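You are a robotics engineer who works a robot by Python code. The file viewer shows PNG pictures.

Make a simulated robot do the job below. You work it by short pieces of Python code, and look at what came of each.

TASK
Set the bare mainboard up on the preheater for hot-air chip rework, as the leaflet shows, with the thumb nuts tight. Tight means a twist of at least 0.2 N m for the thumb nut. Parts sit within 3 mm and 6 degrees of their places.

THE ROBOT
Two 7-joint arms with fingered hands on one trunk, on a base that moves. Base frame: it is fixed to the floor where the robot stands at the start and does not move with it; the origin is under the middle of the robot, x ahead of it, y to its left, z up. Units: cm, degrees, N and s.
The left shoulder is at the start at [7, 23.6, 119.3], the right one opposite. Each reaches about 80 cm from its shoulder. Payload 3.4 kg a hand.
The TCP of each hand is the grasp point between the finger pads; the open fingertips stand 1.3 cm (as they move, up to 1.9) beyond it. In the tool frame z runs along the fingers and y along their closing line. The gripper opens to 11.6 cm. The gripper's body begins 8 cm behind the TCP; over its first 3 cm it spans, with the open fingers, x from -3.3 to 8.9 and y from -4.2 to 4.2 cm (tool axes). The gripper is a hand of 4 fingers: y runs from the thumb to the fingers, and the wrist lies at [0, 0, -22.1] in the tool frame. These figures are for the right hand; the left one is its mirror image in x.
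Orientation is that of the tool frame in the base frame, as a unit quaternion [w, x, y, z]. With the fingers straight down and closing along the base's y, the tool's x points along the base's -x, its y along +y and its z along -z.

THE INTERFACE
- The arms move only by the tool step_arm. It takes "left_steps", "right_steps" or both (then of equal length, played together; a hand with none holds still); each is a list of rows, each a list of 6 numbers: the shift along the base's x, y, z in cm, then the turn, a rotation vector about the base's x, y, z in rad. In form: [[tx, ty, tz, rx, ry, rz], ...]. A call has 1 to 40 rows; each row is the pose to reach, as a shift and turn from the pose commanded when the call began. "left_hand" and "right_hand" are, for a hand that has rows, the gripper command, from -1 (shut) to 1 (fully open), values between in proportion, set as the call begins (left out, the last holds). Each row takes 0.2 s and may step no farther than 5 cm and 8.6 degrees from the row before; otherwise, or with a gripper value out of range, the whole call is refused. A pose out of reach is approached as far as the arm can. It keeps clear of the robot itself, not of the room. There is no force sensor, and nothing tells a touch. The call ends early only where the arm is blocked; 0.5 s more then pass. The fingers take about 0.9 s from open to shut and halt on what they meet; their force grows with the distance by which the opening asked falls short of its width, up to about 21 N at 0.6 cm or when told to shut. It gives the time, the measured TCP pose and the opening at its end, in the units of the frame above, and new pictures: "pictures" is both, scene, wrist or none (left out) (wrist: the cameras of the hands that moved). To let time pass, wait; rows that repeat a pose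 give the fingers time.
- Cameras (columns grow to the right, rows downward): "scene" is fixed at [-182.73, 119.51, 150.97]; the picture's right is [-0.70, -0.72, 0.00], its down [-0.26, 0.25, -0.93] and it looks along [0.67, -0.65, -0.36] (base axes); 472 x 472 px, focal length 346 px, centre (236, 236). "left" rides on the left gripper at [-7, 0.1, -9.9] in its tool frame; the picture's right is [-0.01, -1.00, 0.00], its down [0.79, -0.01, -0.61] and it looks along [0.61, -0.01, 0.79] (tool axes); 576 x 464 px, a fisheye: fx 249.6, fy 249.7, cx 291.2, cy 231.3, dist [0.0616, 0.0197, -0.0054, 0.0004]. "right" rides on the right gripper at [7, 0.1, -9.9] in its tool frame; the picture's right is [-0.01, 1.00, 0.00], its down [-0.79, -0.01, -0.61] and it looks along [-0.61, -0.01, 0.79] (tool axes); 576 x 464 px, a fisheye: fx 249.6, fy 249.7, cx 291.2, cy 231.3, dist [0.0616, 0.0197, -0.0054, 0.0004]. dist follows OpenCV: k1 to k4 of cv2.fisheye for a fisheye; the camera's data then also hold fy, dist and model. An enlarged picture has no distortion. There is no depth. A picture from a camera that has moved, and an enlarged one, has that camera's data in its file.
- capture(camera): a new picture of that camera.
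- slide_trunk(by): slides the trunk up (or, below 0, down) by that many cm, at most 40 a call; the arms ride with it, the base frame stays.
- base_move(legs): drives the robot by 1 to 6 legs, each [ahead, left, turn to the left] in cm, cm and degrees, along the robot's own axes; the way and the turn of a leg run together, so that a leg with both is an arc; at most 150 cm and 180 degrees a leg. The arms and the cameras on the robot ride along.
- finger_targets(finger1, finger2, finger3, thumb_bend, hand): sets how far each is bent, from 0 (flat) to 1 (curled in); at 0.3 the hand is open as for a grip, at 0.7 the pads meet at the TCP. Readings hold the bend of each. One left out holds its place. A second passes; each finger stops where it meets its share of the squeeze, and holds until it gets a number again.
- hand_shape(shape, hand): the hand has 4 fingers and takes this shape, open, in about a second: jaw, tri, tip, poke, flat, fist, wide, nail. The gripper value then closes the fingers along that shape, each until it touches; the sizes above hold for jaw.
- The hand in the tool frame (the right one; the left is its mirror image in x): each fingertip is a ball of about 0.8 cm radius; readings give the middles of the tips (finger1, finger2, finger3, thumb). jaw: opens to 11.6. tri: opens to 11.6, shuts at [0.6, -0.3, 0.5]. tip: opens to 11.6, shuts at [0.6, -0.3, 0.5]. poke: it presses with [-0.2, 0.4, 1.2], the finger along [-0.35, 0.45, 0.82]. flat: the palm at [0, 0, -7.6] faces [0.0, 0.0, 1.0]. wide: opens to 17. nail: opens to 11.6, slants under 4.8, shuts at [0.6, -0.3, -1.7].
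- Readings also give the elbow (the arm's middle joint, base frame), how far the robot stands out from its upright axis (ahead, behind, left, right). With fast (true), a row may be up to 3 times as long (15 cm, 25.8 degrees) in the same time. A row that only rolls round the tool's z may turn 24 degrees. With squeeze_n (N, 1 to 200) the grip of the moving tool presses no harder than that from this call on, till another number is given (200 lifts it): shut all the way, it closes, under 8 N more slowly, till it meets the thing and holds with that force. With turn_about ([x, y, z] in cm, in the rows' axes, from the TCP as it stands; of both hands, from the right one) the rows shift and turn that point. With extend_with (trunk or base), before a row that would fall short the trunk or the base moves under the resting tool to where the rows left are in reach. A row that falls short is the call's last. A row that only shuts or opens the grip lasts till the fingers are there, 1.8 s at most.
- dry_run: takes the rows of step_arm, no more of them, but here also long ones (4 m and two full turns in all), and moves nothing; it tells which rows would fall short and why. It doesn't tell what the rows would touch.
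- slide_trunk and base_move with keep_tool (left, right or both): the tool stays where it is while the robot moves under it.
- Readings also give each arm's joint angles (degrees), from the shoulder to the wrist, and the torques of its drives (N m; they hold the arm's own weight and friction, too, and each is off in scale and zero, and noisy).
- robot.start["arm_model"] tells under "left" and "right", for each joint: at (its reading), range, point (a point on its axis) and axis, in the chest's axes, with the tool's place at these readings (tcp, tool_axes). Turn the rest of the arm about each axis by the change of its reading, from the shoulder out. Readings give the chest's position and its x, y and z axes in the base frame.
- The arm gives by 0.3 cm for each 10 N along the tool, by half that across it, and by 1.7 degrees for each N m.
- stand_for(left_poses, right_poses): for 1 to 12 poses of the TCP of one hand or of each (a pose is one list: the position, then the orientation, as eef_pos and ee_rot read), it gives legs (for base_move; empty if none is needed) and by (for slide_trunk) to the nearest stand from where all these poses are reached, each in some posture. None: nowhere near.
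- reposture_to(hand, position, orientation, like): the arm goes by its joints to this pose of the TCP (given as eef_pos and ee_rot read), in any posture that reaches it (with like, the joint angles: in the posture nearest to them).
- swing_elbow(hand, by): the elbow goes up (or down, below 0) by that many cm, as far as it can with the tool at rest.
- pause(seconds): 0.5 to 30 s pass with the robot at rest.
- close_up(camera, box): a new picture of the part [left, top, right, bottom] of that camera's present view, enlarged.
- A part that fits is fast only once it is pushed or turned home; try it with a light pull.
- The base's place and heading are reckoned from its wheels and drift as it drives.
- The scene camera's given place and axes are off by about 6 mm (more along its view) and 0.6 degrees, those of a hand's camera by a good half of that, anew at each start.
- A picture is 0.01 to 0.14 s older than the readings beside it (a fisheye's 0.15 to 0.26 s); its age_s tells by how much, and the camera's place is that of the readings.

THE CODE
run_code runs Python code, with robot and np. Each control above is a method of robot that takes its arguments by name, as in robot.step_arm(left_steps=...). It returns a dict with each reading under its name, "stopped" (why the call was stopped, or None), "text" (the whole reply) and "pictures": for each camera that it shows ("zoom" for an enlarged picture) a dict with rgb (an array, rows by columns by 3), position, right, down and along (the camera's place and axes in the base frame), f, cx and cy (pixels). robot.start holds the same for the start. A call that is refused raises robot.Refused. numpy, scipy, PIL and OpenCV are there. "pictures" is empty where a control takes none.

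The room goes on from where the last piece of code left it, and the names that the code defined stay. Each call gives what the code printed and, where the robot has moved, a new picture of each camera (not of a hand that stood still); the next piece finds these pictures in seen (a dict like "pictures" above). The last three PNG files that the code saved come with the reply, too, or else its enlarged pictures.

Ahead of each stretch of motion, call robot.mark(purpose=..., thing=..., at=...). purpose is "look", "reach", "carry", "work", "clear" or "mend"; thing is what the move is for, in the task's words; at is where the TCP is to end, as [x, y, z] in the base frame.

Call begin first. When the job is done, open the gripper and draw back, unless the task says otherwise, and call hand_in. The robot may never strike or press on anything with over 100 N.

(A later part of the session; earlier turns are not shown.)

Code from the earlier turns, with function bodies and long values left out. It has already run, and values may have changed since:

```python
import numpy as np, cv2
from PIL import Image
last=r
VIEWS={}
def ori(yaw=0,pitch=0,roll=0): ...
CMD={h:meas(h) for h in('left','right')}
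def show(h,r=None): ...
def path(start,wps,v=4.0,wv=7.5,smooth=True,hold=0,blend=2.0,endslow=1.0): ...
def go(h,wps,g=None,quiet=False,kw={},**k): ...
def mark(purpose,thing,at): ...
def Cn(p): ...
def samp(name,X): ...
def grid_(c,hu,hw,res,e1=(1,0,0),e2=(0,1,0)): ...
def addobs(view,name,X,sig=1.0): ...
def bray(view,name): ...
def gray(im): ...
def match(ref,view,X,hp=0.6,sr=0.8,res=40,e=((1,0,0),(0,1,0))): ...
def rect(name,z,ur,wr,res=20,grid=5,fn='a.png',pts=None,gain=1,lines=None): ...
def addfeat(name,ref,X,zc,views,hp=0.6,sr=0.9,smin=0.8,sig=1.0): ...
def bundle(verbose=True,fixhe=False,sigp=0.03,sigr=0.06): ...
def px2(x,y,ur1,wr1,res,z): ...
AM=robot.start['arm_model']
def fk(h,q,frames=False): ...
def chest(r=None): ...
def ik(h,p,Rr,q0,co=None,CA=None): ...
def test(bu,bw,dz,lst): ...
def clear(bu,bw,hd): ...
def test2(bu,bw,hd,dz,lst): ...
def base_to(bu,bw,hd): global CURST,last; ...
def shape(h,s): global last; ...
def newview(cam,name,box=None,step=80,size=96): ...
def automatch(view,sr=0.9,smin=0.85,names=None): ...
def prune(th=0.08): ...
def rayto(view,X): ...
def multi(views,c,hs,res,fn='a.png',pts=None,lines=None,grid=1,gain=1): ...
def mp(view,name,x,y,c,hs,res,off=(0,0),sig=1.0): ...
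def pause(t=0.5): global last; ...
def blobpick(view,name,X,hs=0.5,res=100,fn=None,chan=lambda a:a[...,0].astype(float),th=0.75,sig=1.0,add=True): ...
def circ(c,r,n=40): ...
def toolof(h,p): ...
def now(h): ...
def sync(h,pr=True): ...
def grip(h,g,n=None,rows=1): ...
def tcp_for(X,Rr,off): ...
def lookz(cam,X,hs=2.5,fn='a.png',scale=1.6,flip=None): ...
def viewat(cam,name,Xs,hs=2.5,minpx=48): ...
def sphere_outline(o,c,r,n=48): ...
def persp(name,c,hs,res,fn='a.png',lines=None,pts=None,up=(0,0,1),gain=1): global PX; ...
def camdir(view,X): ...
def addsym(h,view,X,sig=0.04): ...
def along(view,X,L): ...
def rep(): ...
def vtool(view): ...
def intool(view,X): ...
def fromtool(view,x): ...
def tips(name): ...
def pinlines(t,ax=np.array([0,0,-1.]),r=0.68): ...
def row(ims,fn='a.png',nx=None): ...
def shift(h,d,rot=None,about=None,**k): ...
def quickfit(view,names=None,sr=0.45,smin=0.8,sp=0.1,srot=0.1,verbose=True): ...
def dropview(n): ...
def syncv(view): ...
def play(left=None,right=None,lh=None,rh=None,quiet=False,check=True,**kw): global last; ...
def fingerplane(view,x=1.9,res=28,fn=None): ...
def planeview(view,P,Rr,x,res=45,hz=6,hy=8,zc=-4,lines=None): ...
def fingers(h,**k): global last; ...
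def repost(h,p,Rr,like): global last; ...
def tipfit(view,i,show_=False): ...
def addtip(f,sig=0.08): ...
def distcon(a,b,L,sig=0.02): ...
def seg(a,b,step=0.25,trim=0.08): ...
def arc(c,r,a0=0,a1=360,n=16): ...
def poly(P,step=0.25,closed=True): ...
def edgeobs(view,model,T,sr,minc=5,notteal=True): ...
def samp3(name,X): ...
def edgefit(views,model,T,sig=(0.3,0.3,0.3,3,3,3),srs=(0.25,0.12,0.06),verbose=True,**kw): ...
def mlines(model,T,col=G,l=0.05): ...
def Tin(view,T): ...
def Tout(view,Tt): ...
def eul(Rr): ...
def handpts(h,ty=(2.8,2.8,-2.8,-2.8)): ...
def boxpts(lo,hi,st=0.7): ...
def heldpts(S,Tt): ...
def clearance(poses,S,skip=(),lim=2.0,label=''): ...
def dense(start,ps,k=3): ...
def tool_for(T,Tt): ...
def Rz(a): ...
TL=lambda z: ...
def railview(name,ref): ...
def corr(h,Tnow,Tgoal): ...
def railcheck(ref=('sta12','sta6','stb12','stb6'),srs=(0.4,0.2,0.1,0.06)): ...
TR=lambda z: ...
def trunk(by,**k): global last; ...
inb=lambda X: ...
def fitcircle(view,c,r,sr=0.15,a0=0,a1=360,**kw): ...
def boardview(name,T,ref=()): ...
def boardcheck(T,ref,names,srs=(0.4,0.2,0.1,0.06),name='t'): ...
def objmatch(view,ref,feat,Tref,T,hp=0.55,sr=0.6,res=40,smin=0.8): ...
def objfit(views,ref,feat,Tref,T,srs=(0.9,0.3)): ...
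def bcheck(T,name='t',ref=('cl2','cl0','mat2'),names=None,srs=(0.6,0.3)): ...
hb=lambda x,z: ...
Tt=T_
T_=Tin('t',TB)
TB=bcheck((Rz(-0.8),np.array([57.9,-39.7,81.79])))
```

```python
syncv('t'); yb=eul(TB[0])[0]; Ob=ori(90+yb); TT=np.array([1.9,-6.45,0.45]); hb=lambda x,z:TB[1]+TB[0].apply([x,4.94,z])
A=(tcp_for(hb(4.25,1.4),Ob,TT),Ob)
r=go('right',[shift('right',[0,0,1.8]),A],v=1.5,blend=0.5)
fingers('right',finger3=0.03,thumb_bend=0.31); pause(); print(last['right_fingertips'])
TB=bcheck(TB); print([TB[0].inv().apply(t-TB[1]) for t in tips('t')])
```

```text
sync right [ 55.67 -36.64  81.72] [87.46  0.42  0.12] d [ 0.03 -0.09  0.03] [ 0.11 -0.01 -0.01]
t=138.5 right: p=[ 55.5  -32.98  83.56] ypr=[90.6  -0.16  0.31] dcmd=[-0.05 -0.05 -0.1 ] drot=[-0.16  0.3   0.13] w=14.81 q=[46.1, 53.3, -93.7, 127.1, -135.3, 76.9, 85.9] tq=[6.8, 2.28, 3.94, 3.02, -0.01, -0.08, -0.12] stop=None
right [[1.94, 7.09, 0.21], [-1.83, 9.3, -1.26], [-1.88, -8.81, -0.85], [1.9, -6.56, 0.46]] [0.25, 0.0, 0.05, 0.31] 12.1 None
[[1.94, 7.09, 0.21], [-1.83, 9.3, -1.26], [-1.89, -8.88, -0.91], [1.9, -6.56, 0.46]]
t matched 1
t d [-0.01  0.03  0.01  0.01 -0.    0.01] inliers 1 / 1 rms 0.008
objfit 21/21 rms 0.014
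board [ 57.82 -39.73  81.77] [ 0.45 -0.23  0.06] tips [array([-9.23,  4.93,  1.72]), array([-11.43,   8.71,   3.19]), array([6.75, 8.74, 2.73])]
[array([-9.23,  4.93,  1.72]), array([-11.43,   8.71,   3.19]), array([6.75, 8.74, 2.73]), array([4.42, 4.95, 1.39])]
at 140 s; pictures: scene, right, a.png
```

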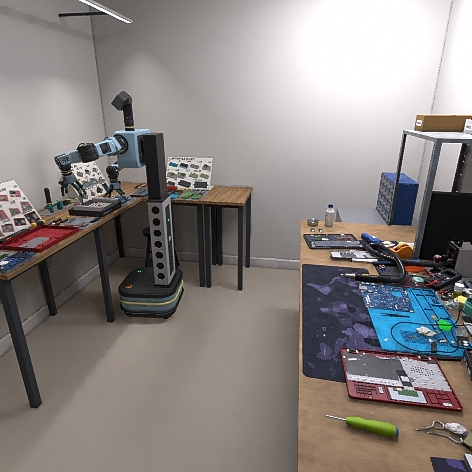

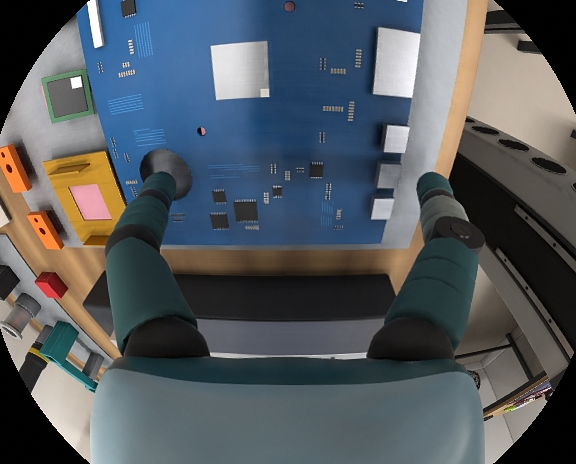

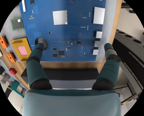

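```python
syncv('t')
r=go('right',[shift('right',[-0.1,0,-1.9])],v=0.6)
fingers('right',finger1=0.44,thumb_bend=0.42); pause(1.0); print(last['right_fingertips'])
TB=bcheck(TB,ref=('cl0','cl1','mat0')); print([TB[0].inv().apply(t-TB[1]) for t in tips('t')]); Tt=Tin('t',TB); print(Tt[1],eul(Tt[0]))
```

```text
sync right [ 55.62 -32.89  83.65] [90.36 -0.2   0.09] d [ 0.07  0.04 -0.01] [-0.2   0.09 -0.11]
t=141.3 right: p=[ 55.27 -32.94  81.73] ypr=[90.6  -0.16  0.31] dcmd=[-0.25 -0.05 -0.02] drot=[0.04 0.22 0.24] w=12.09 q=[44.5, 52.1, -94.6, 124.0, -137.2, 74.7, 85.5] tq=[6.63, 2.61, 3.93, 2.86, 0.01, -0.17, -0.07] stop=None
right [[1.91, 7.45, 0.08], [-1.83, 9.3, -1.26], [-1.89, -8.88, -0.91], [1.93, -4.85, 0.48]] [0.21, 0.0, 0.03, 0.43] 10.81 None
[[1.91, 7.15, 0.04], [-1.83, 9.3, -1.26], [-1.89, -8.88, -0.91], [1.9, -5.22, 0.33]]
t matched 1
t d [ 0.03 -0.01  0.06  0.01 -0.03 -0.01] inliers 1 / 1 rms 0.015
Traceback (most recent call last):
  File "code87", line 5, in <module>
    TB=bcheck(TB,ref=('cl0','cl1','mat0')); print([TB[0].inv().apply(t-TB[1]) for t in tips('t')]); Tt=Tin('t',TB); print(Tt[1],eul(Tt[0]))
  File "code81", line 8, in bcheck
    T=objfit([name],'R14',BFE,TB0,T,srs=srs); dropview(name); print('board',T[1],eul(T[0]),'tips',[T[0].inv().apply(t-T[1]) for t in tips(name)[:3]])
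  File "code79", line 20, in objfit
    s=least_squares(f,np.zeros(6),loss='soft_l1',f_scale=0.02); s=least_squares(f,s.x,loss='cauchy',f_scale=0.02); T=mk(s.x); e=np.linalg.norm(s.fun.reshape(-1,3),axis=1)
  File "code79", line 19, in <lambda>
    f=lambda p:np.cross(mk(p)[0].apply(x)+mk(p)[1]-O_,D).ravel()
                        ~~~~~~~~~~~~~~^^^
ValueError: Expected input of shape (3,) or (P, 3), got (0,).
at 144 s; pictures: scene, right, 805_zoom.png, 806_zoom.png, 807_zoom.png
```

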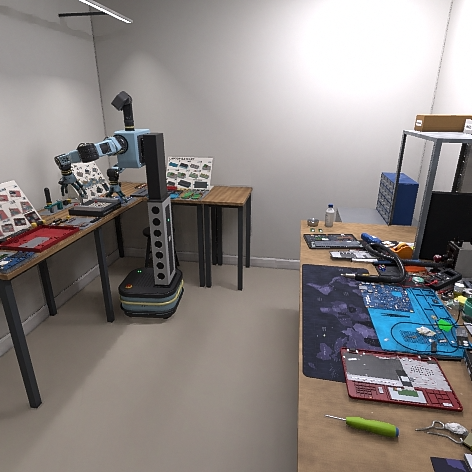

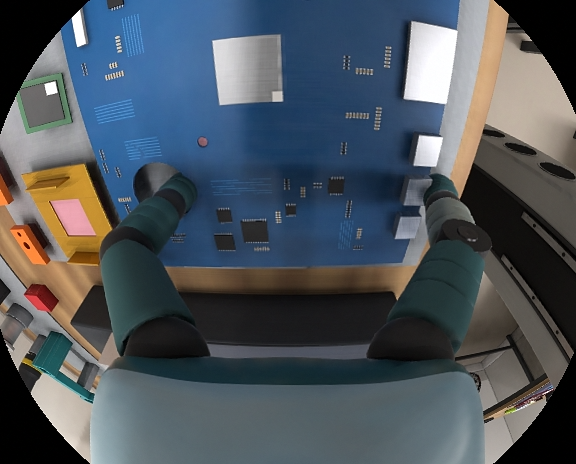

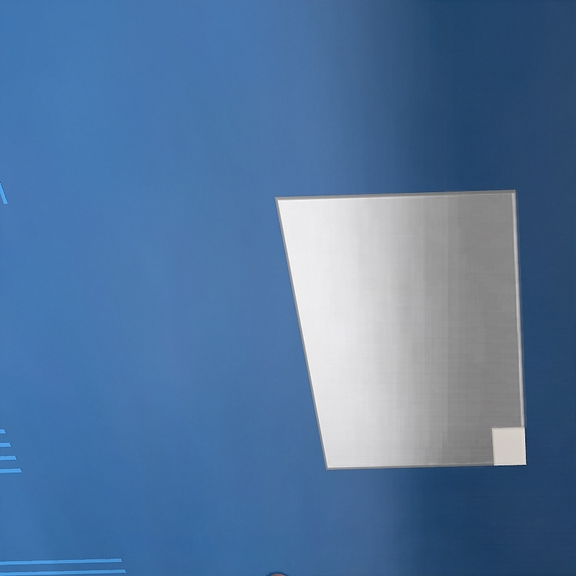

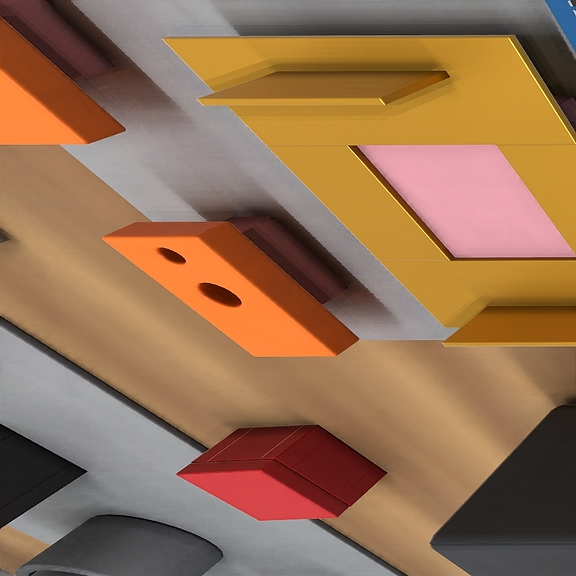

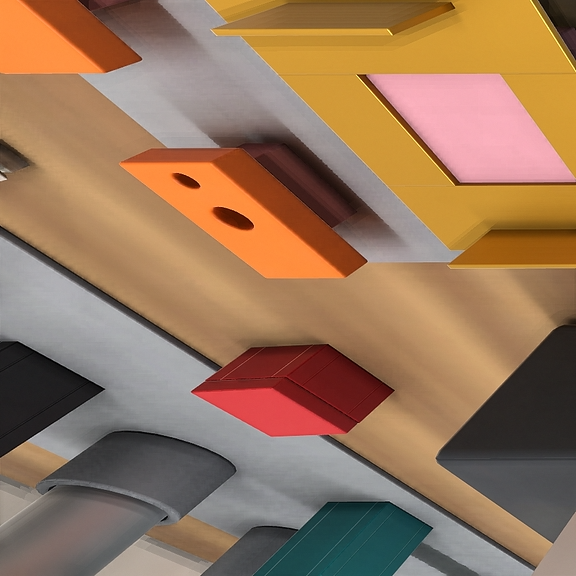

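```python
TB=bcheck((TB[0],TB[1]-[0.95,0,0]),ref=('cl0','cl1','mat0')); print([TB[0].inv().apply(t-TB[1]) for t in tips('t')],tips('t')); Tt=Tin('t',TB); print(Tt[1],eul(Tt[0]))
row([persp('t',TB[1]+TB[0].apply([4.2,4.9,0]),2.5,100,gain=1.4,fn=None),persp('t',TB[1]+TB[0].apply([-8,4.9,0]),2.5,100,gain=1.4,fn=None)])
```

```text
t matched 1
t d [ 0.03 -0.01  0.06  0.01 -0.03 -0.01] inliers 1 / 1 rms 0.015
objfit 16/16 rms 0.016
board [ 56.98 -39.83  81.85] [ 1.29 -0.27  0.4 ] tips [array([-8.58,  5.1 , -0.05]), array([-10.67,   8.89,   1.22]), array([7.51, 8.69, 0.75])]
[array([-8.58,  5.1 , -0.05]), array([-10.67,   8.89,   1.22]), array([7.51, 8.69, 0.75]), array([ 3.79,  4.94, -0.43])] [[ 48.29 -34.92  81.79]
 [ 46.11 -31.19  83.08]
 [ 64.28 -30.98  82.7 ]
 [ 60.65 -34.8   81.48]]
[ 6.89 -1.5  -0.02] [ -90.79    0.39 -179.41]
at 144 s; pictures: a.png
```

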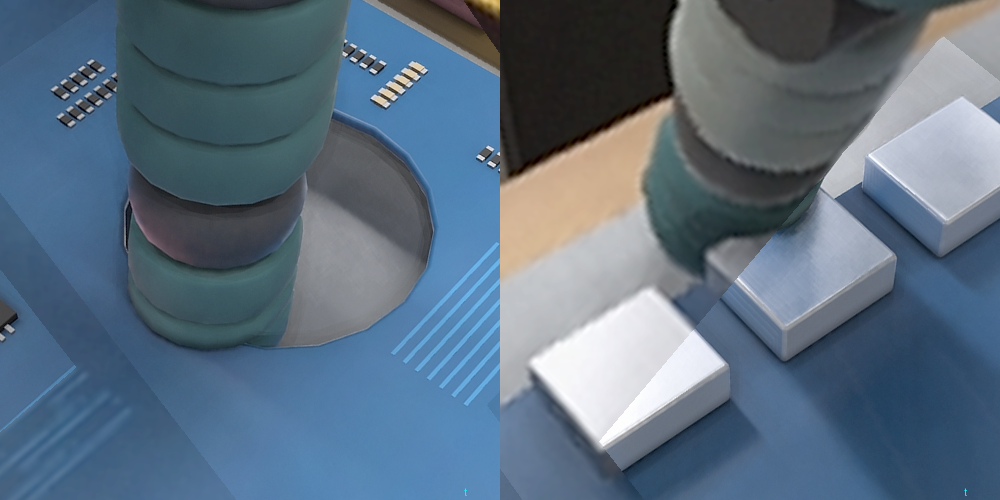

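```python
syncv('t')
mark('carry','mainboard',[56.9,-5.7,86.9])
r=go('right',[shift('right',[0.35,0,0.2]),shift('right',[0.4,0,0.8])],v=0.25); pause(0.7); print(last['right_fingertips'])
TB=bcheck(Tout(now('right'),Tt),ref=('cl0','cl1','mat0'),srs=(0.9,0.3)); T_=Tin('t',TB); print(T_[1],eul(T_[0]),[TB[0].inv().apply(t-TB[1]) for t in tips('t')])
```

```text
sync right [ 55.42 -32.95  81.81] [90.49 -0.2   0.12] d [-0.1  -0.06  0.06] [0.   0.03 0.13]
t=145.4 right: p=[ 55.92 -32.94  82.51] ypr=[90.6 -0.1  0.2] dcmd=[ 0.1   0.01 -0.1 ] drot=[0.09 0.09 0.11] w=10.82 q=[45.2, 52.6, -93.9, 124.8, -136.2, 75.4, 85.1] tq=[8.05, 3.35, 4.3, 3.38, 0.1, 0.03, -0.17] stop=None
[[1.9, 7.52, -0.02], [-1.83, 9.3, -1.26], [-1.89, -8.88, -0.91], [1.89, -4.84, 0.62]]
t matched 1
t d [ 0.04 -0.02  0.06  0.   -0.03 -0.01] inliers 1 / 1 rms 0.017
objfit 20/20 rms 0.013
board [ 57.1  -39.78  82.21] [0.79 0.53 3.55] tips [array([-8.69,  5.07, -0.05]), array([-10.45,   8.89,   0.93]), array([7.73, 8.79, 0.73])]
[ 6.89 -1.21  0.33] [ -90.46   -0.44 -176.26] [array([-8.69,  5.07, -0.05]), array([-10.45,   8.89,   0.93]), array([7.73, 8.79, 0.73]), array([ 3.67,  4.95, -0.58])]
at 146 s; pictures: scene, right, a.png
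```

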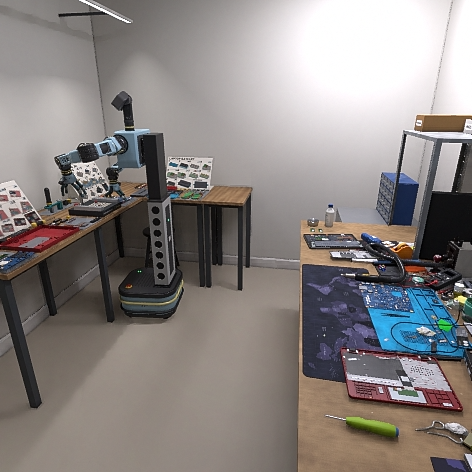

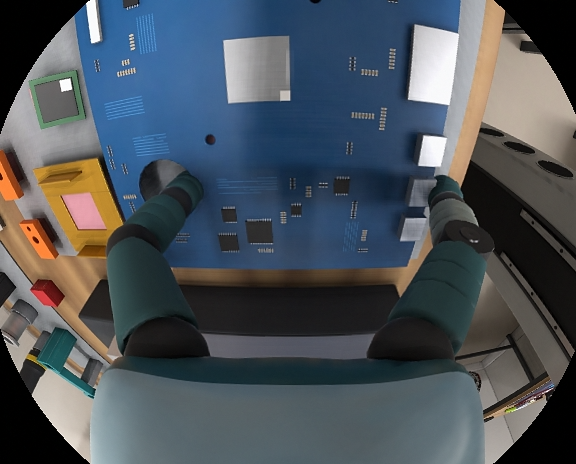

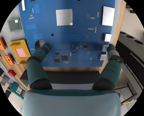

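```python
Tt=T_
r=go('right',[shift('right',[0,0,0.6])],v=0.25); pause(0.7); print(last['right_fingertips'])
TB=bcheck(Tout(now('right'),Tt),ref=('cl0','cl1','mat0'),srs=(0.9,0.3)); T_=Tin('t',TB); print(T_[1],eul(T_[0]),[TB[0].inv().apply(t-TB[1]) for t in tips('t')])
```

```text
t=147.2 right: p=[ 55.92 -33.05  83.08] ypr=[90.6 -0.1  0.2] dcmd=[ 0.1  -0.11 -0.13] drot=[0.09 0.09 0.11] w=10.84 q=[45.6, 53.1, -93.4, 125.8, -135.5, 76.1, 85.1] tq=[8.19, 2.92, 3.97, 3.79, 0.13, 0.01, -0.08] stop=None
[[1.9, 7.52, -0.02], [-1.83, 9.3, -1.26], [-1.85, -8.98, -0.92], [1.89, -4.84, 0.62]]
t matched 2
t d [ 0.05  0.01  0.09  0.01 -0.04 -0.  ] inliers 2 / 2 rms 0.011
objfit 21/21 rms 0.014
board [ 57.13 -39.81  82.55] [0.68 1.01 6.41] tips [array([-8.69,  5.04, -0.07]), array([-10.47,   8.89,   0.71]), array([7.82, 8.81, 0.67])]
[ 6.87 -1.18  0.62] [ -90.31   -0.9  -173.47] [array([-8.69,  5.04, -0.07]), array([-10.47,   8.89,   0.71]), array([7.82, 8.81, 0.67]), array([ 3.68,  4.93, -0.51])]
at 148 s; pictures: scene, right, a.png
```

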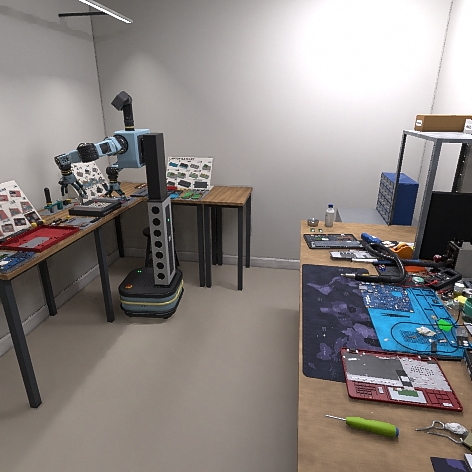

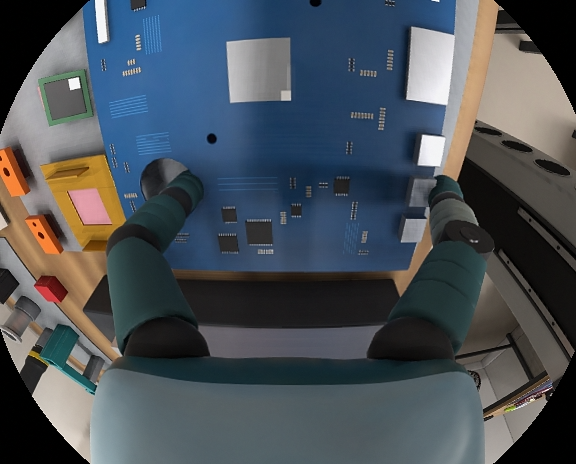

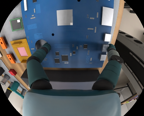

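```python
Tt=T_
r=go('right',[shift('right',[0,0,0.6])],v=0.25); pause(0.7); print(last['right_fingertips'],last['right_joint torques'])
TB=bcheck(Tout(now('right'),Tt),ref=('cl0','cl1','mat0'),srs=(0.9,0.3)); T_=Tin('t',TB); print(T_[1],eul(T_[0]),[TB[0].inv().apply(t-TB[1]) for t in tips('t')])
print('at foam edge',[(TB[1]+TB[0].apply([x,-6,0]))[2].round(2) for x in(-6,2.9)])
viewat('scene','S3',[TB[1]],hs=12,minpx=20); persp('S3',TB[1],(6,14),40,fn='b.png',gain=1.2)
```

```text
t=149.5 right: p=[ 55.81 -33.01  83.77] ypr=[90.6  -0.16  0.31] dcmd=[-0.01 -0.06 -0.04] drot=[0.04 0.19 0.11] w=9.01 q=[46.0, 53.4, -93.0, 126.9, -134.9, 77.0, 85.3] tq=[7.71, 2.36, 3.55, 3.01, 0.1, -0.06, -0.17] stop=None
[[1.89, 6.0, 0.61], [-1.83, 9.3, -1.26], [-1.83, -8.98, -0.85], [1.87, -4.9, 0.47]] [6.99, 2.62, 3.93, 3.13, 0.09, -0.09, -0.13]
t matched 2
t d [ 0.03 -0.07  0.03 -0.01 -0.02 -0.03] inliers 2 / 2 rms 0.012
objfit 23/23 rms 0.014
board [ 58.2  -39.76  81.77] [-0.37 -0.11  0.01] tips [array([-8.27,  4.87,  1.43]), array([-11.61,   8.55,   3.31]), array([6.66, 8.8 , 2.81])]
[ 6.87 -2.21  2.02] [ -89.21    0.25 -179.8 ] [array([-8.27,  4.87,  1.43]), array([-11.61,   8.55,   3.31]), array([6.66, 8.8 , 2.81]), array([2.63, 5.04, 1.53])]
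at foam edge [np.float64(81.76), np.float64(81.78)]
at 150 s; pictures: scene, right, a.png, b.png
```

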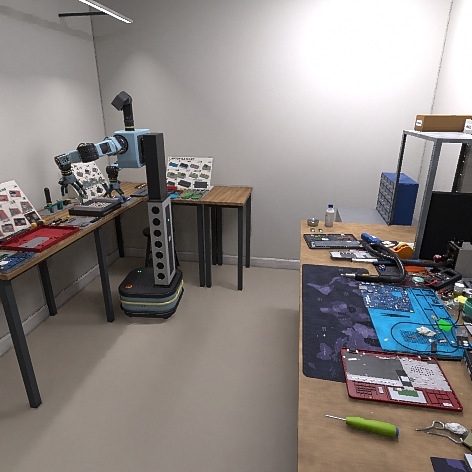

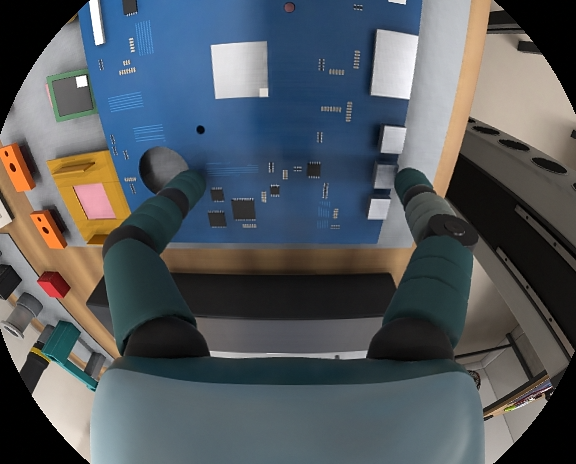

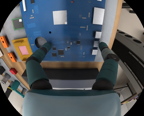

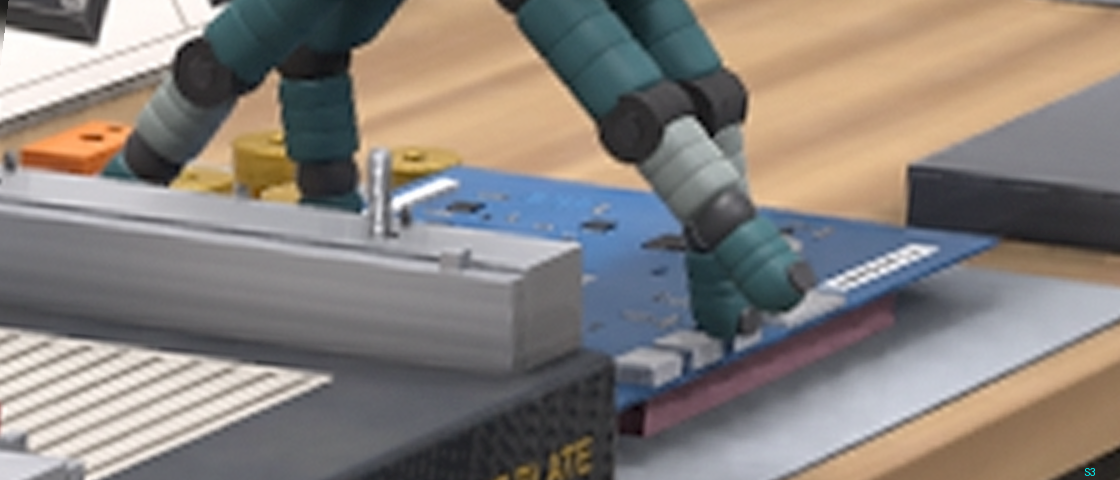

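```python
def jac(h,q,X,st=None):
    co,CA=chest(st); P,A,pts,axs=fk(h,q,True); Xc=CA.T@(np.asarray(X,float)-co)
    return np.array([CA@np.cross(a,(Xc-p)/100) for p,a in zip(pts,axs)])
q=[45.4,52.8,-93.6,125.3,-135.8,75.7,85.1]; J=jac('right',q,[57,-37,82])[:,2]; print(J)
un=np.mean([[6.8,2.28,3.94,3.02,-0.01,-0.08],[7.71,2.36,3.55,3.01,0.1,-0.06],[6.99,2.62,3.93,3.13,0.09,-0.09]],0); ld=np.mean([[8.05,3.35,4.3,3.38,0.1,0.03],[8.19,2.92,3.97,3.79,0.13,0.01]],0)
w=1/np.array([0.3,0.3,0.25,0.2,0.08,0.08]); f=lambda J,d:((J[:6]*w)@(d*w)/((J[:6]*w)@(J[:6]*w)),1/np.linalg.norm(J[:6]*w))
print(ld-un,'config2 N',f(J,ld-un))
J=jac('right',[45.8,60.6,-94.6,126.4,-135,70.3,83.4],[57,-37,82])[:,2]; d=np.mean([[7.58,4.1,4.77,3.46,0.04,-0.06],[7.07,3.98,4.32,3.31,0.09,-0.04]],0)-np.mean([[6.98,3.62,3.15,2.88,0.06,-0.01],[5.88,3.44,3.14,2.87,-0.02,-0.04]],0); print(d,'config1 N',f(J,d))
J=jac('left',[70.4,12,-79,63.2,-110.5,87.5,44],[81,-10,86])[:,2]; d=np.mean([[16.31,0.15,5.82,1.96,-0.01,0.05],[16.05,0.22,5.57,2.29,0.04,0.18]],0)-np.mean([[14.01,1.19,4.72,2.04,-0.06,0.09],[14.12,0.85,4.83,2.05,-0.04,0.07]],0); print(J,d,'rail N',f(J,d))
viewat('right','R19',[[62,-34,81],[66,-34,81],[69,-33,81],[68,-40,81],[67,-45,81.8]]); VIEWS['R19']['d']=VIEWS['t']['d']
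viewat('scene','S4',[[52,-40,81]],hs=9,minpx=15); persp('S4',[51,-41,81],(4,10),55,gain=1.3)
```

```text
[ 0.21 -0.03  0.19  0.17 -0.02  0.04 -0.  ]
[0.95 0.71 0.33 0.53 0.06 0.1 ] config2 N (np.float64(2.7597215855779944), np.float64(0.6903265674365368))
[ 0.9   0.51  1.4   0.51  0.05 -0.03] config1 N (np.float64(4.249737642638138), np.float64(0.6938919180334537))
[ 0.48 -0.06  0.28  0.11 -0.   -0.01  0.  ] [ 2.12 -0.83  0.92  0.08  0.07  0.03] rail N (np.float64(3.9028373168331987), np.float64(0.491860541128343))
at 150 s; pictures: a.png
```

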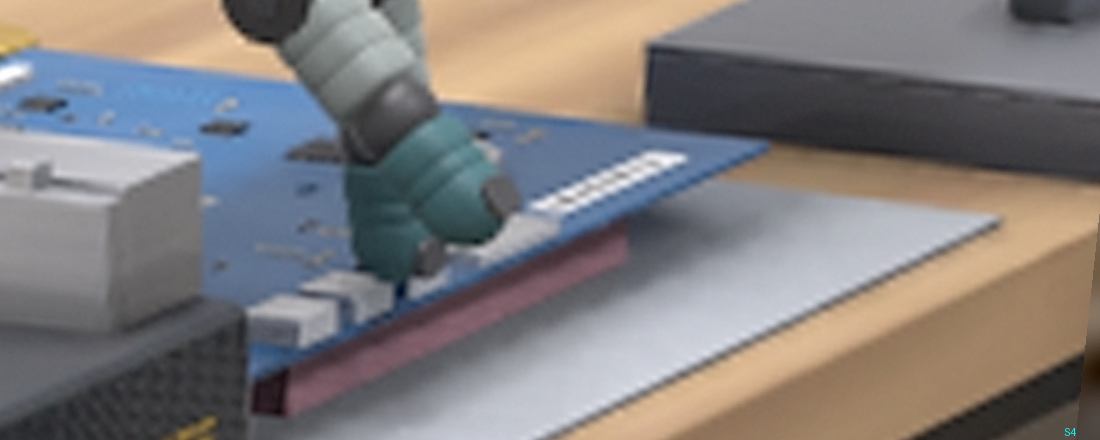

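```python
syncv('t')
mark('mend','mainboard',[59.3,-39.8,82.4])
r=go('right',[shift('right',[0,0,1.0])],v=1,quiet=True)
fingers('right',finger1=0.0,finger2=0.0,finger3=0.375,thumb_bend=0.375)
Ob=ori(90); FT=np.array([0,-5.5,0.5]); A=tcp_for(TB[1]+TB[0].apply([8.98,0,2.2]),Ob,FT); print(A)
r=go('right',[(A+[-2,2,0.6],Ob),(A,Ob)],v=2.5); pause(); print(last['right_fingertips'])
TB=bcheck(TB,ref=('cl1','cl2','mat0')); print([TB[0].inv().apply(t-TB[1]) for t in tips('t')],tips('t'))
```

```text
sync right [ 55.95 -32.9   83.78] [90.42 -0.18  0.15] d [ 0.13  0.05 -0.03] [ 0.01  0.03 -0.07]
right [[1.94, 9.06, -0.97], [-1.83, 9.3, -1.26], [-1.94, -6.79, 0.36], [1.92, -5.52, 0.51]] [0.02, 0.0, 0.28, 0.37] 13.2 None
[ 61.68 -39.82  84.49]
t=154.4 right: p=[ 61.52 -40.    84.37] ypr=[90.09 -0.15 -0.21] dcmd=[-0.16 -0.18 -0.12] drot=[-0.15 -0.21  0.09] w=13.27 q=[50.8, 64.9, -90.8, 122.3, -125.4, 69.5, 70.3] tq=[7.64, 4.28, 4.34, 2.63, 0.0, -0.08, -0.1] stop=None
[[1.88, 9.07, -1.11], [-1.83, 9.3, -1.26], [-1.96, -5.58, 0.54], [1.92, -5.52, 0.51]]
t matched 1
t d [ 0.01 -0.    0.01  0.   -0.   -0.  ] inliers 1 / 1 rms 0.002
objfit 33/33 rms 0.006
board [ 58.24 -39.79  81.72] [-0.25 -0.07 -0.11] tips [array([-5.64, -1.98,  3.67]), array([-5.89,  1.73,  3.81]), array([8.99, 1.93, 2.07])]
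[array([-5.64, -1.98,  3.67]), array([-5.89,  1.73,  3.81]), array([8.99, 1.93, 2.07]), array([ 8.95, -1.95,  2.1 ])] [[ 52.58 -41.74  85.39]
 [ 52.35 -38.03  85.53]
 [ 67.24 -37.9   83.8 ]
 [ 67.18 -41.78  83.85]]
at 155 s; pictures: scene, right, a.png
```

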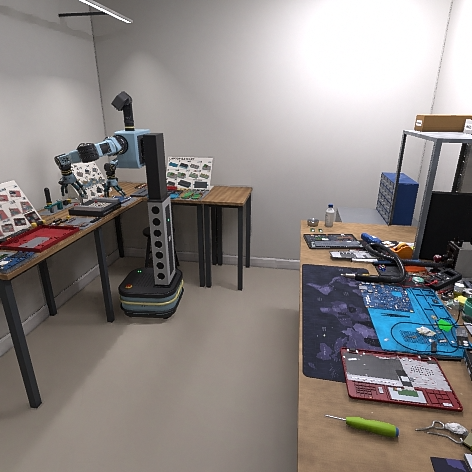

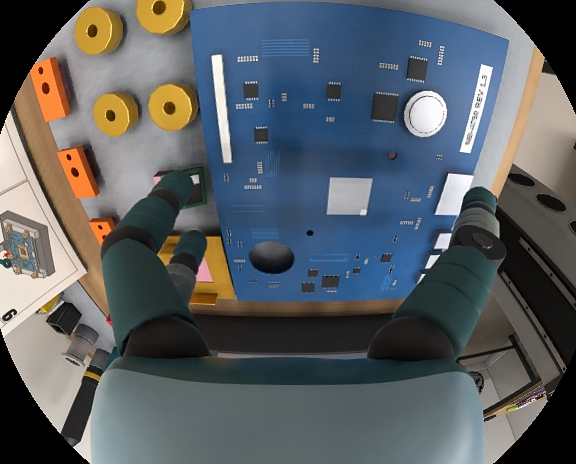

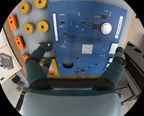

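```python
import inspect
for c in ['scene','left','right']:
    p=robot.capture(camera=c)['pictures'][c]
    Image.fromarray(p['rgb']).resize((p['rgb'].shape[1]*2,p['rgb'].shape[0]*2),Image.LANCZOS).save(f'{c}.png')
print(CMD); print(TB[1],eul(TB[0])); show('right'); show('left'); print(last['right_fingertips'],last['right_bend'])
```

```text
{'left': (array([57.81, 11.85, 98.94]), Rotation.from_matrix(array([[-0.  , -1.  ,  0.01],
                            [-0.97,  0.  , -0.26],
                            [ 0.26, -0.01, -0.97]]))), 'right': (array([ 61.68, -39.82,  84.49]), Rotation.from_matrix(array([[-0., -1.,  0.],
                            [-1.,  0.,  0.],
                            [-0.,  0., -1.]])))}
[ 58.24 -39.79  81.72] [-0.25 -0.07 -0.11]
t=154.9 right: p=[ 61.52 -40.02  84.37] ypr=[90.09 -0.15 -0.21] dcmd=[-0.16 -0.19 -0.12] drot=[-0.15 -0.21  0.09] w=13.27 q=[50.8, 64.9, -90.8, 122.3, -125.4, 69.5, 70.3] tq=[7.57, 3.42, 4.91, 2.36, -0.01, -0.1, -0.11] stop=None
t=154.9 left: p=[57.79 11.96 98.91] ypr=[ 89.66 -14.7   -0.39] dcmd=[-0.02  0.12 -0.03] drot=[ 0.09 -0.   -0.08] w=11.47 q=[58.4, 89.5, -73.1, 127.9, -86.7, 70.5, 29.5] tq=[5.38, 5.2, 4.91, 0.88, 0.12, -0.09, -0.1] stop=None
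[[1.88, 9.07, -1.11], [-1.83, 9.3, -1.26], [-1.96, -5.58, 0.54], [1.92, -5.52, 0.51]] [0.01, 0.0, 0.37, 0.37]
at 155 s; pictures: scene.png, left.png, right.png
```

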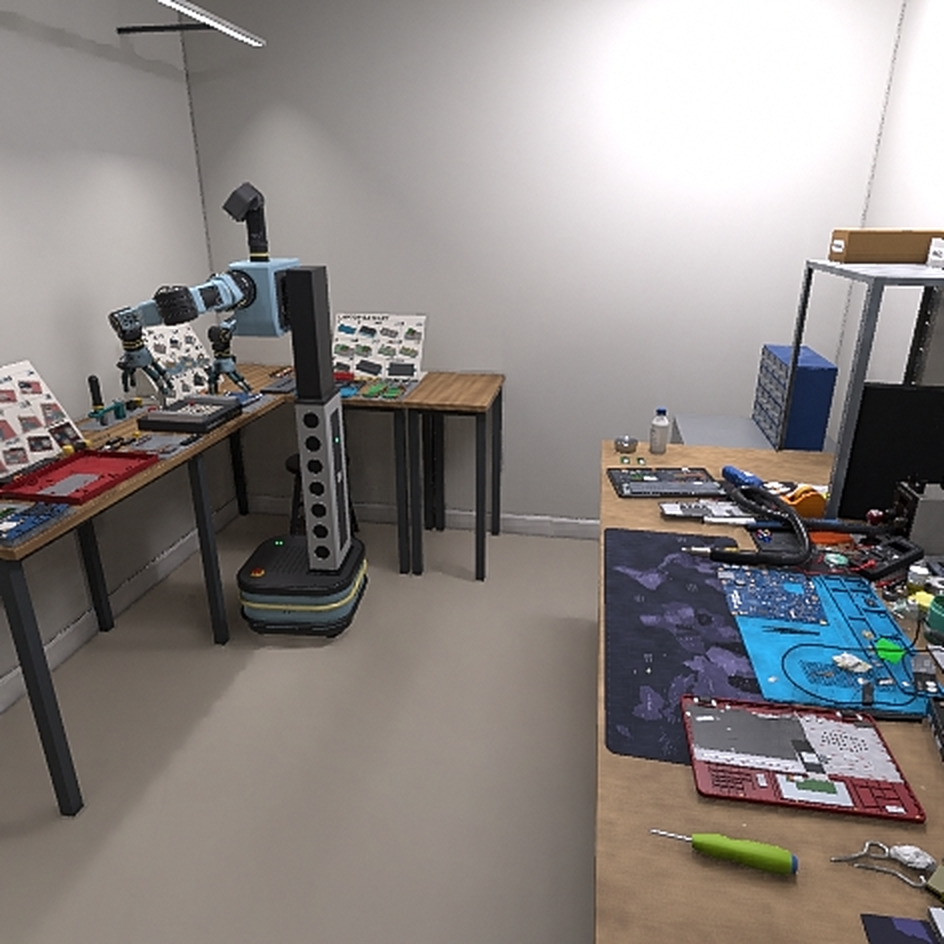

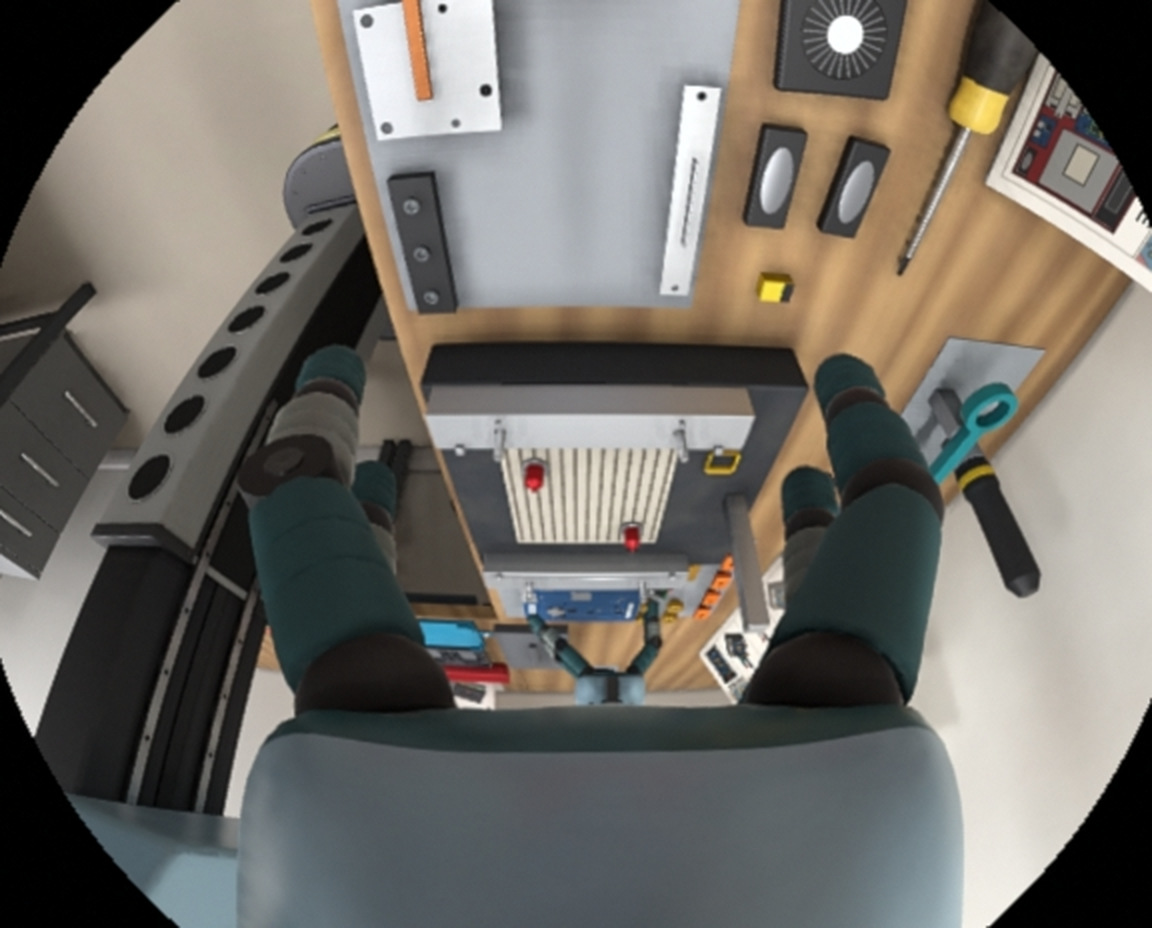

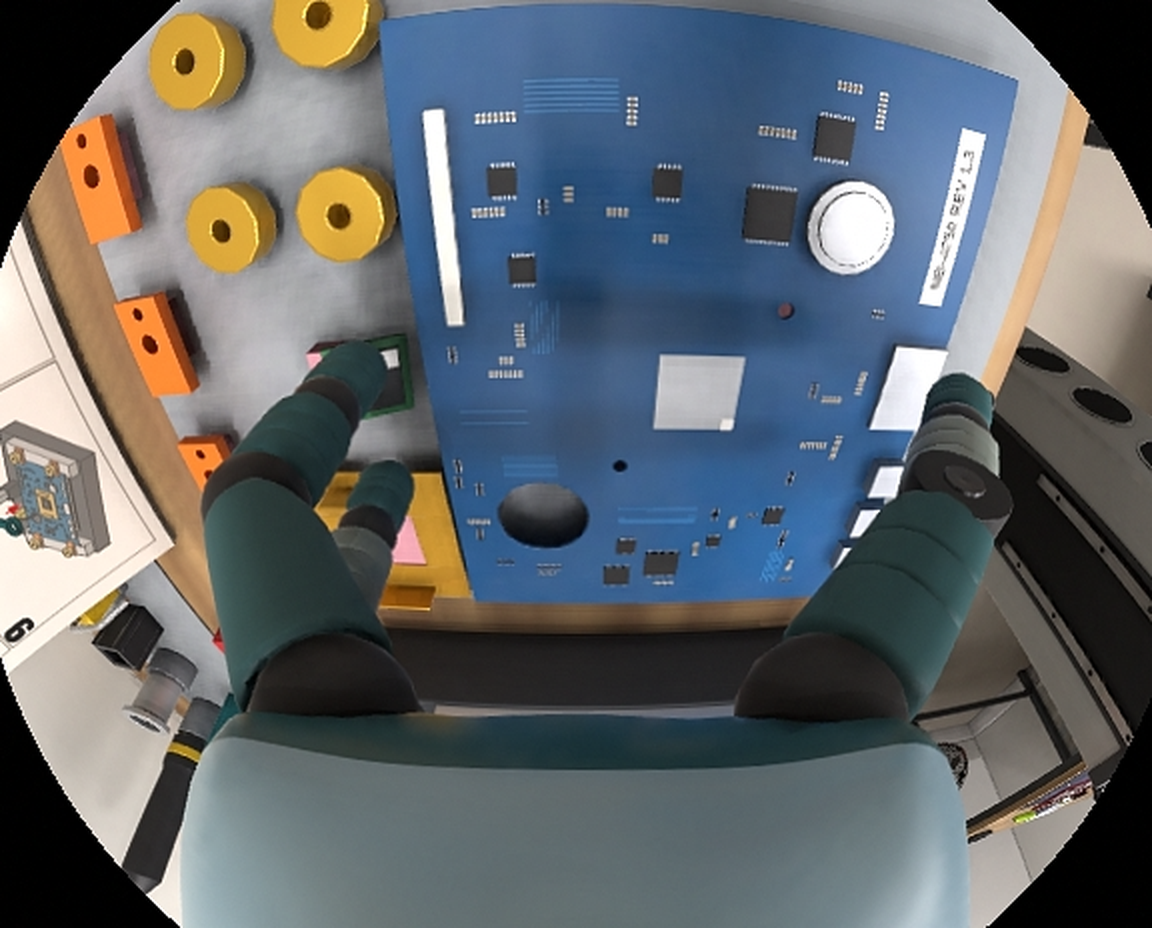

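```python
T=bcheck(TB)
print(tips('t'))
syncv('t')
im1=persp('t',[67,-40.5,81.7],(3.5,4),100,fn=None)
im1.save('a.png')
multi(['R13','R14'],[67,-38,81.7],(6,9),34,fn='b.png')
```

```text
t matched 3
t d [-0.05 -0.    0.06  0.    0.01 -0.07] inliers 3 / 3 rms 0.017
objfit 32/32 rms 0.006
board [ 58.18 -39.78  81.78] [-0.32 -0.05 -0.11] tips [array([-5.64, -1.98,  3.67]), array([-5.89,  1.73,  3.81]), array([8.99, 1.93, 2.07])]
[[ 52.53 -41.73  85.45]
 [ 52.3  -38.02  85.58]
 [ 67.19 -37.9   83.85]
 [ 67.12 -41.78  83.9 ]]
sync right [ 61.6  -39.86  84.37] [89.96 -0.23 -0.27] d [-0.08 -0.04 -0.12] [-0.23 -0.27 -0.04]
at 155 s; pictures: a.png, b.png
```

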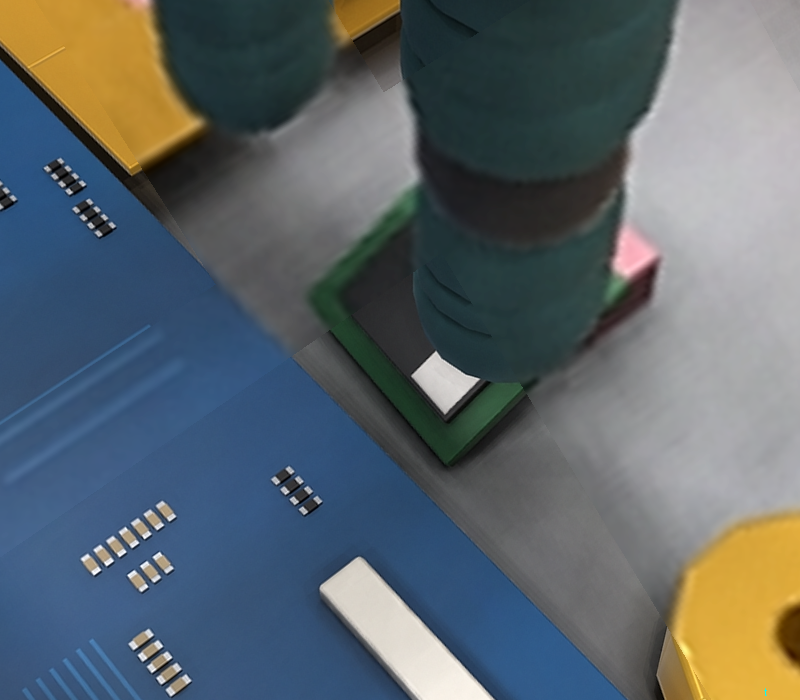

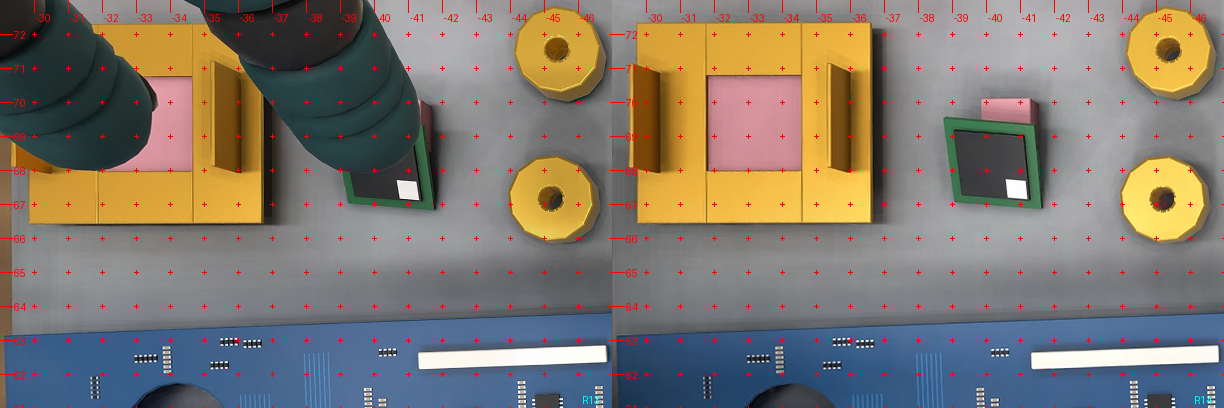

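```python
viewat('right','t2',[[48,-50,80.05],[48,-46,80.05],[48,-42,80.05],[48,-34,80.05],[48,-30,80.05],[48,-54,80.05]],hs=3)
multi(['t2','R13','R14'],[49,-42,80.05],(5,14),21,fn='a.png')
```

```text
at 155 s; pictures: a.png
```

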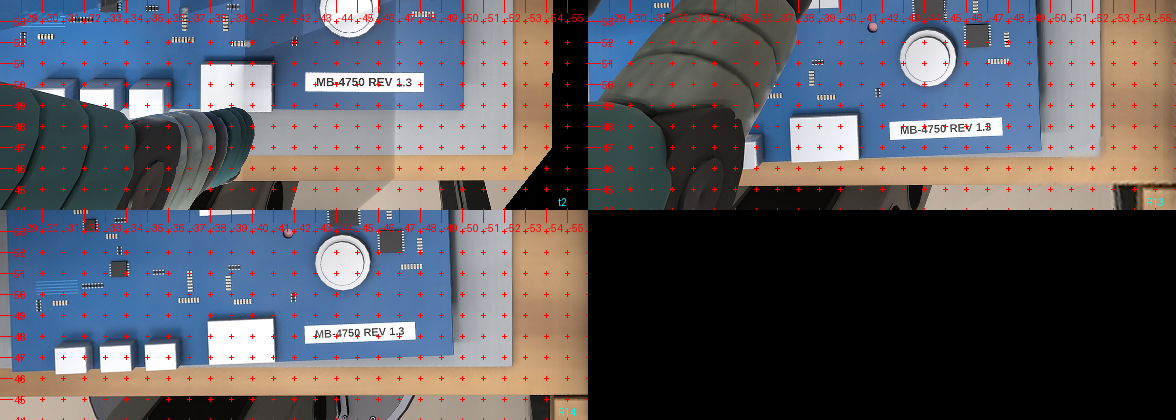

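```python
co,CA=chest(); print(co,CA)
for h in ['left','right']: print(h,AM[h]['range'])
qL=np.array(last['left_joint angles']); qR=np.array(last['right_joint angles'])
def seq(h,poses,q,dzs):
    for (p,Rr),dz in zip(poses,dzs):
        q,e=ik(h,p,Rr,q,co+[0,0,dz],CA); print('  ',np.round(p,1),np.round(q,0),'err %.2f'%e)
for yaw in (90,-90):
    print('left yaw',yaw)
    ps=[([58,0,97],ori(90*(1 if yaw>0 else 0.3))),([60,-16,95],ori(90 if yaw>0 else -30)),([63.1,-32.9,88],ori(yaw)),([63.1,-32.9,81.7],ori(yaw)),([63.1,-32.9,90.7],ori(yaw)),([59.2,-16,90.7],ori(yaw)),([60,-5.6,90.7],ori(yaw)),([65.5,-5.6,86.9],ori(yaw))]
    seq('left',ps,qL,[0,0,0,0,9,9,9,9])
for roll in (-6,-15,-22):
    print('right roll',roll)
    ps=[([46,-45.2,84],ori(90,0,roll)),([46,-45.2,81.2],ori(90,0,roll)),([48,-45.2,81.2],ori(90,0,roll)),([48,-45.2,90.2],ori(90,0,roll)),([44.1,-28.3,90.2],ori(90,0,roll)),([45,-17.9,90.2],ori(90,0,roll)),([50.4,-17.9,85.6],ori(90,0,roll))]
    seq('right',ps,qR,[0,0,0,9,9,9,9])
```

```text
[ 26.98 -20.4  127.77] [[ 0.99 -0.11  0.  ]
 [ 0.11  0.99  0.  ]
 [-0.   -0.    1.  ]]
left [[-66.0, 170.0], [-23.0, 147.0], [-147.0, 147.0], [2.0, 144.0], [-164.0, 164.0], [-115.0, 115.0], [-172.0, 172.0]]
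right [[-66.0, 170.0], [-23.0, 147.0], [-147.0, 147.0], [2.0, 144.0], [-164.0, 164.0], [-115.0, 115.0], [-172.0, 172.0]]
left yaw 90
   [58  0 97] [  62.   58.  -80.  133. -110.   89.   67.] err 0.00
   [ 60 -16  95] [  63.   22.  -85.  113. -115.   95.   83.] err 0.00
   [ 63.1 -32.9  88. ] [  59.  -16.  -91.   65. -121.   85.   77.] err 0.00
   [ 63.1 -32.9  81.7] [  53.  -20.  -95.   53. -123.   76.   72.] err 0.00
   [ 63.1 -32.9  90.7] [  53.  -20.  -95.   53. -123.   76.   72.] err 0.00
   [ 59.2 -16.   90.7] [  55.   19.  -98.   99. -127.   78.   80.] err 0.00
   [60.  -5.6 90.7] [  56.   38.  -98.  108. -125.   72.   71.] err 0.00
   [65.5 -5.6 86.9] [  55.   30.  -97.   89. -122.   67.   61.] err 0.00
left yaw -90
   [58  0 97] [  66.   58.  -84.  133. -109.   88.    5.] err 0.00
   [ 60 -16  95] [  71.   22.  -92.  113. -110.   88.  -34.] err 0.00
   [ 63.1 -32.9  88. ] [  66.  -17. -100.   65. -110.   78. -100.] err 0.00
   [ 63.1 -32.9  81.7] [  59.  -21. -104.   53. -112.   71. -105.] err 0.00
   [ 63.1 -32.9  90.7] [  59.  -21. -104.   53. -112.   71. -105.] err 0.00
   [ 59.2 -16.   90.7] [  65.   17. -109.   99. -119.   70.  -95.] err 0.00
   [60.  -5.6 90.7] [  69.   36. -112.  108. -120.   64. -104.] err 0.00
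   [65.5 -5.6 86.9] [  65.   28. -110.   89. -114.   60. -114.] err 0.00
right roll -6
   [ 46.  -45.2  84. ] [ -51.   74.  -16.  142. -162.   63.   72.] err 1.27
   [ 46.  -45.2  81.2] [ -48.   70.  -19.  139. -162.   62.   68.] err 0.97
   [ 48.  -45.2  81.2] [ -38.   73.  -28.  137. -162.   62.   72.] err 0.05
   [ 48.  -45.2  90.2] [ -35.   74.  -31.  137. -162.   62.   73.] err 0.05
   [ 44.1 -28.3  90.2] [  36.   39. -108.  131. -162.   86.  110.] err 0.01
   [ 45.  -17.9  90.2] [  35.   17. -102.  115. -155.   93.  109.] err 0.00
   [ 50.4 -17.9  85.6] [  36.   18. -100.  103. -153.   82.  102.] err 0.00
right roll -15
   [ 46.  -45.2  84. ] [ -64.  -21.   18.  142. -162.   63.  -26.] err 2.51
   [ 46.  -45.2  81.2] [ -64.  -21.   17.  138. -162.   59.  -27.] err 2.20
   [ 48.  -45.2  81.2] [ -61.  -12.   16.  138. -162.   62.  -18.] err 2.67
   [ 48.  -45.2  90.2] [ -61.  -12.   16.  138. -162.   62.  -18.] err 2.67
   [ 44.1 -28.3  90.2] [ -64.  -21.    2.  128. -162.   51.  -27.] err 10.85
   [ 45.  -17.9  90.2] [ -64.  -21.  -10.  116. -162.   33.  -28.] err 14.87
   [ 50.4 -17.9  85.6] [ -57.  -21.   -8.  110. -162.   31.  -28.] err 14.42
right roll -22
   [ 46.  -45.2  84. ] [ -64.  -21.   17.  142. -162.   59.  -26.] err 2.73
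   [ 46.  -45.2  81.2] [ -64.  -21.   16.  136. -162.   52.  -28.] err 1.89
   [ 48.  -45.2  81.2] [ -64.  -21.   15.  137. -162.   51.  -28.] err 1.34
   [ 48.  -45.2  90.2] [ -64.  -21.   15.  137. -162.   51.  -28.] err 1.34
   [ 44.1 -28.3  90.2] [ -64.  -21.   -1.  124. -162.   40.  -29.] err 10.33
   [ 45.  -17.9  90.2] [ -64.  -21.  -13.  110. -162.   18.  -32.] err 13.58
   [ 50.4 -17.9  85.6] [ -60.  -21.  -11.  108. -162.   18.  -32.] err 12.83
at 155 s; pictures: none, as the robot has not moved
```

```python
P,Rr=CMD['right']; R0=ori(90)
p1=np.array([P[0],P[1]+0.03,P[2]-2.03]); p2=p1+[-2.25,0,0]
mark('mend','mainboard',p2)
ps=path(CMD['right'],[(p1,R0)],v=1.0)+path((p1,R0),[(p2,R0)],v=0.5)
play(right=ps); pause(0.5)
T=bcheck((TB[0],TB[1]+[-2.0,0,0]),srs=(0.8,0.3)); print(tips('t'),last['right_bend'])
```

```text
t=157.9 right: p=[ 59.28 -39.92  82.48] ypr=[90.09  0.36  0.06] dcmd=[-0.08 -0.09  0.14] drot=[0.36 0.06 0.09] w=13.32 q=[47.2, 65.0, -92.3, 123.0, -129.9, 67.0, 72.7] tq=[7.24, 4.41, 4.65, 2.93, 0.19, 0.0, -0.05] stop=None
t matched 3
t d [ 0.07 -0.07 -0.02 -0.02 -0.01 -0.04] inliers 3 / 3 rms 0.018
objfit 27/27 rms 0.006
board [ 56.17 -39.81  81.81] [-0.59 -0.14  0.11] tips [array([-5.94, -2.03,  1.81]), array([-6.21,  1.68,  1.98]), array([8.67, 1.94, 0.27])]
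[[ 50.2  -41.78  83.6 ]
 [ 49.96 -38.07  83.78]
 [ 64.86 -37.96  82.11]
 [ 64.82 -41.72  82.05]] [0.01, 0.0, 0.37, 0.37]
at 158 s; pictures: scene, right, a.png
```

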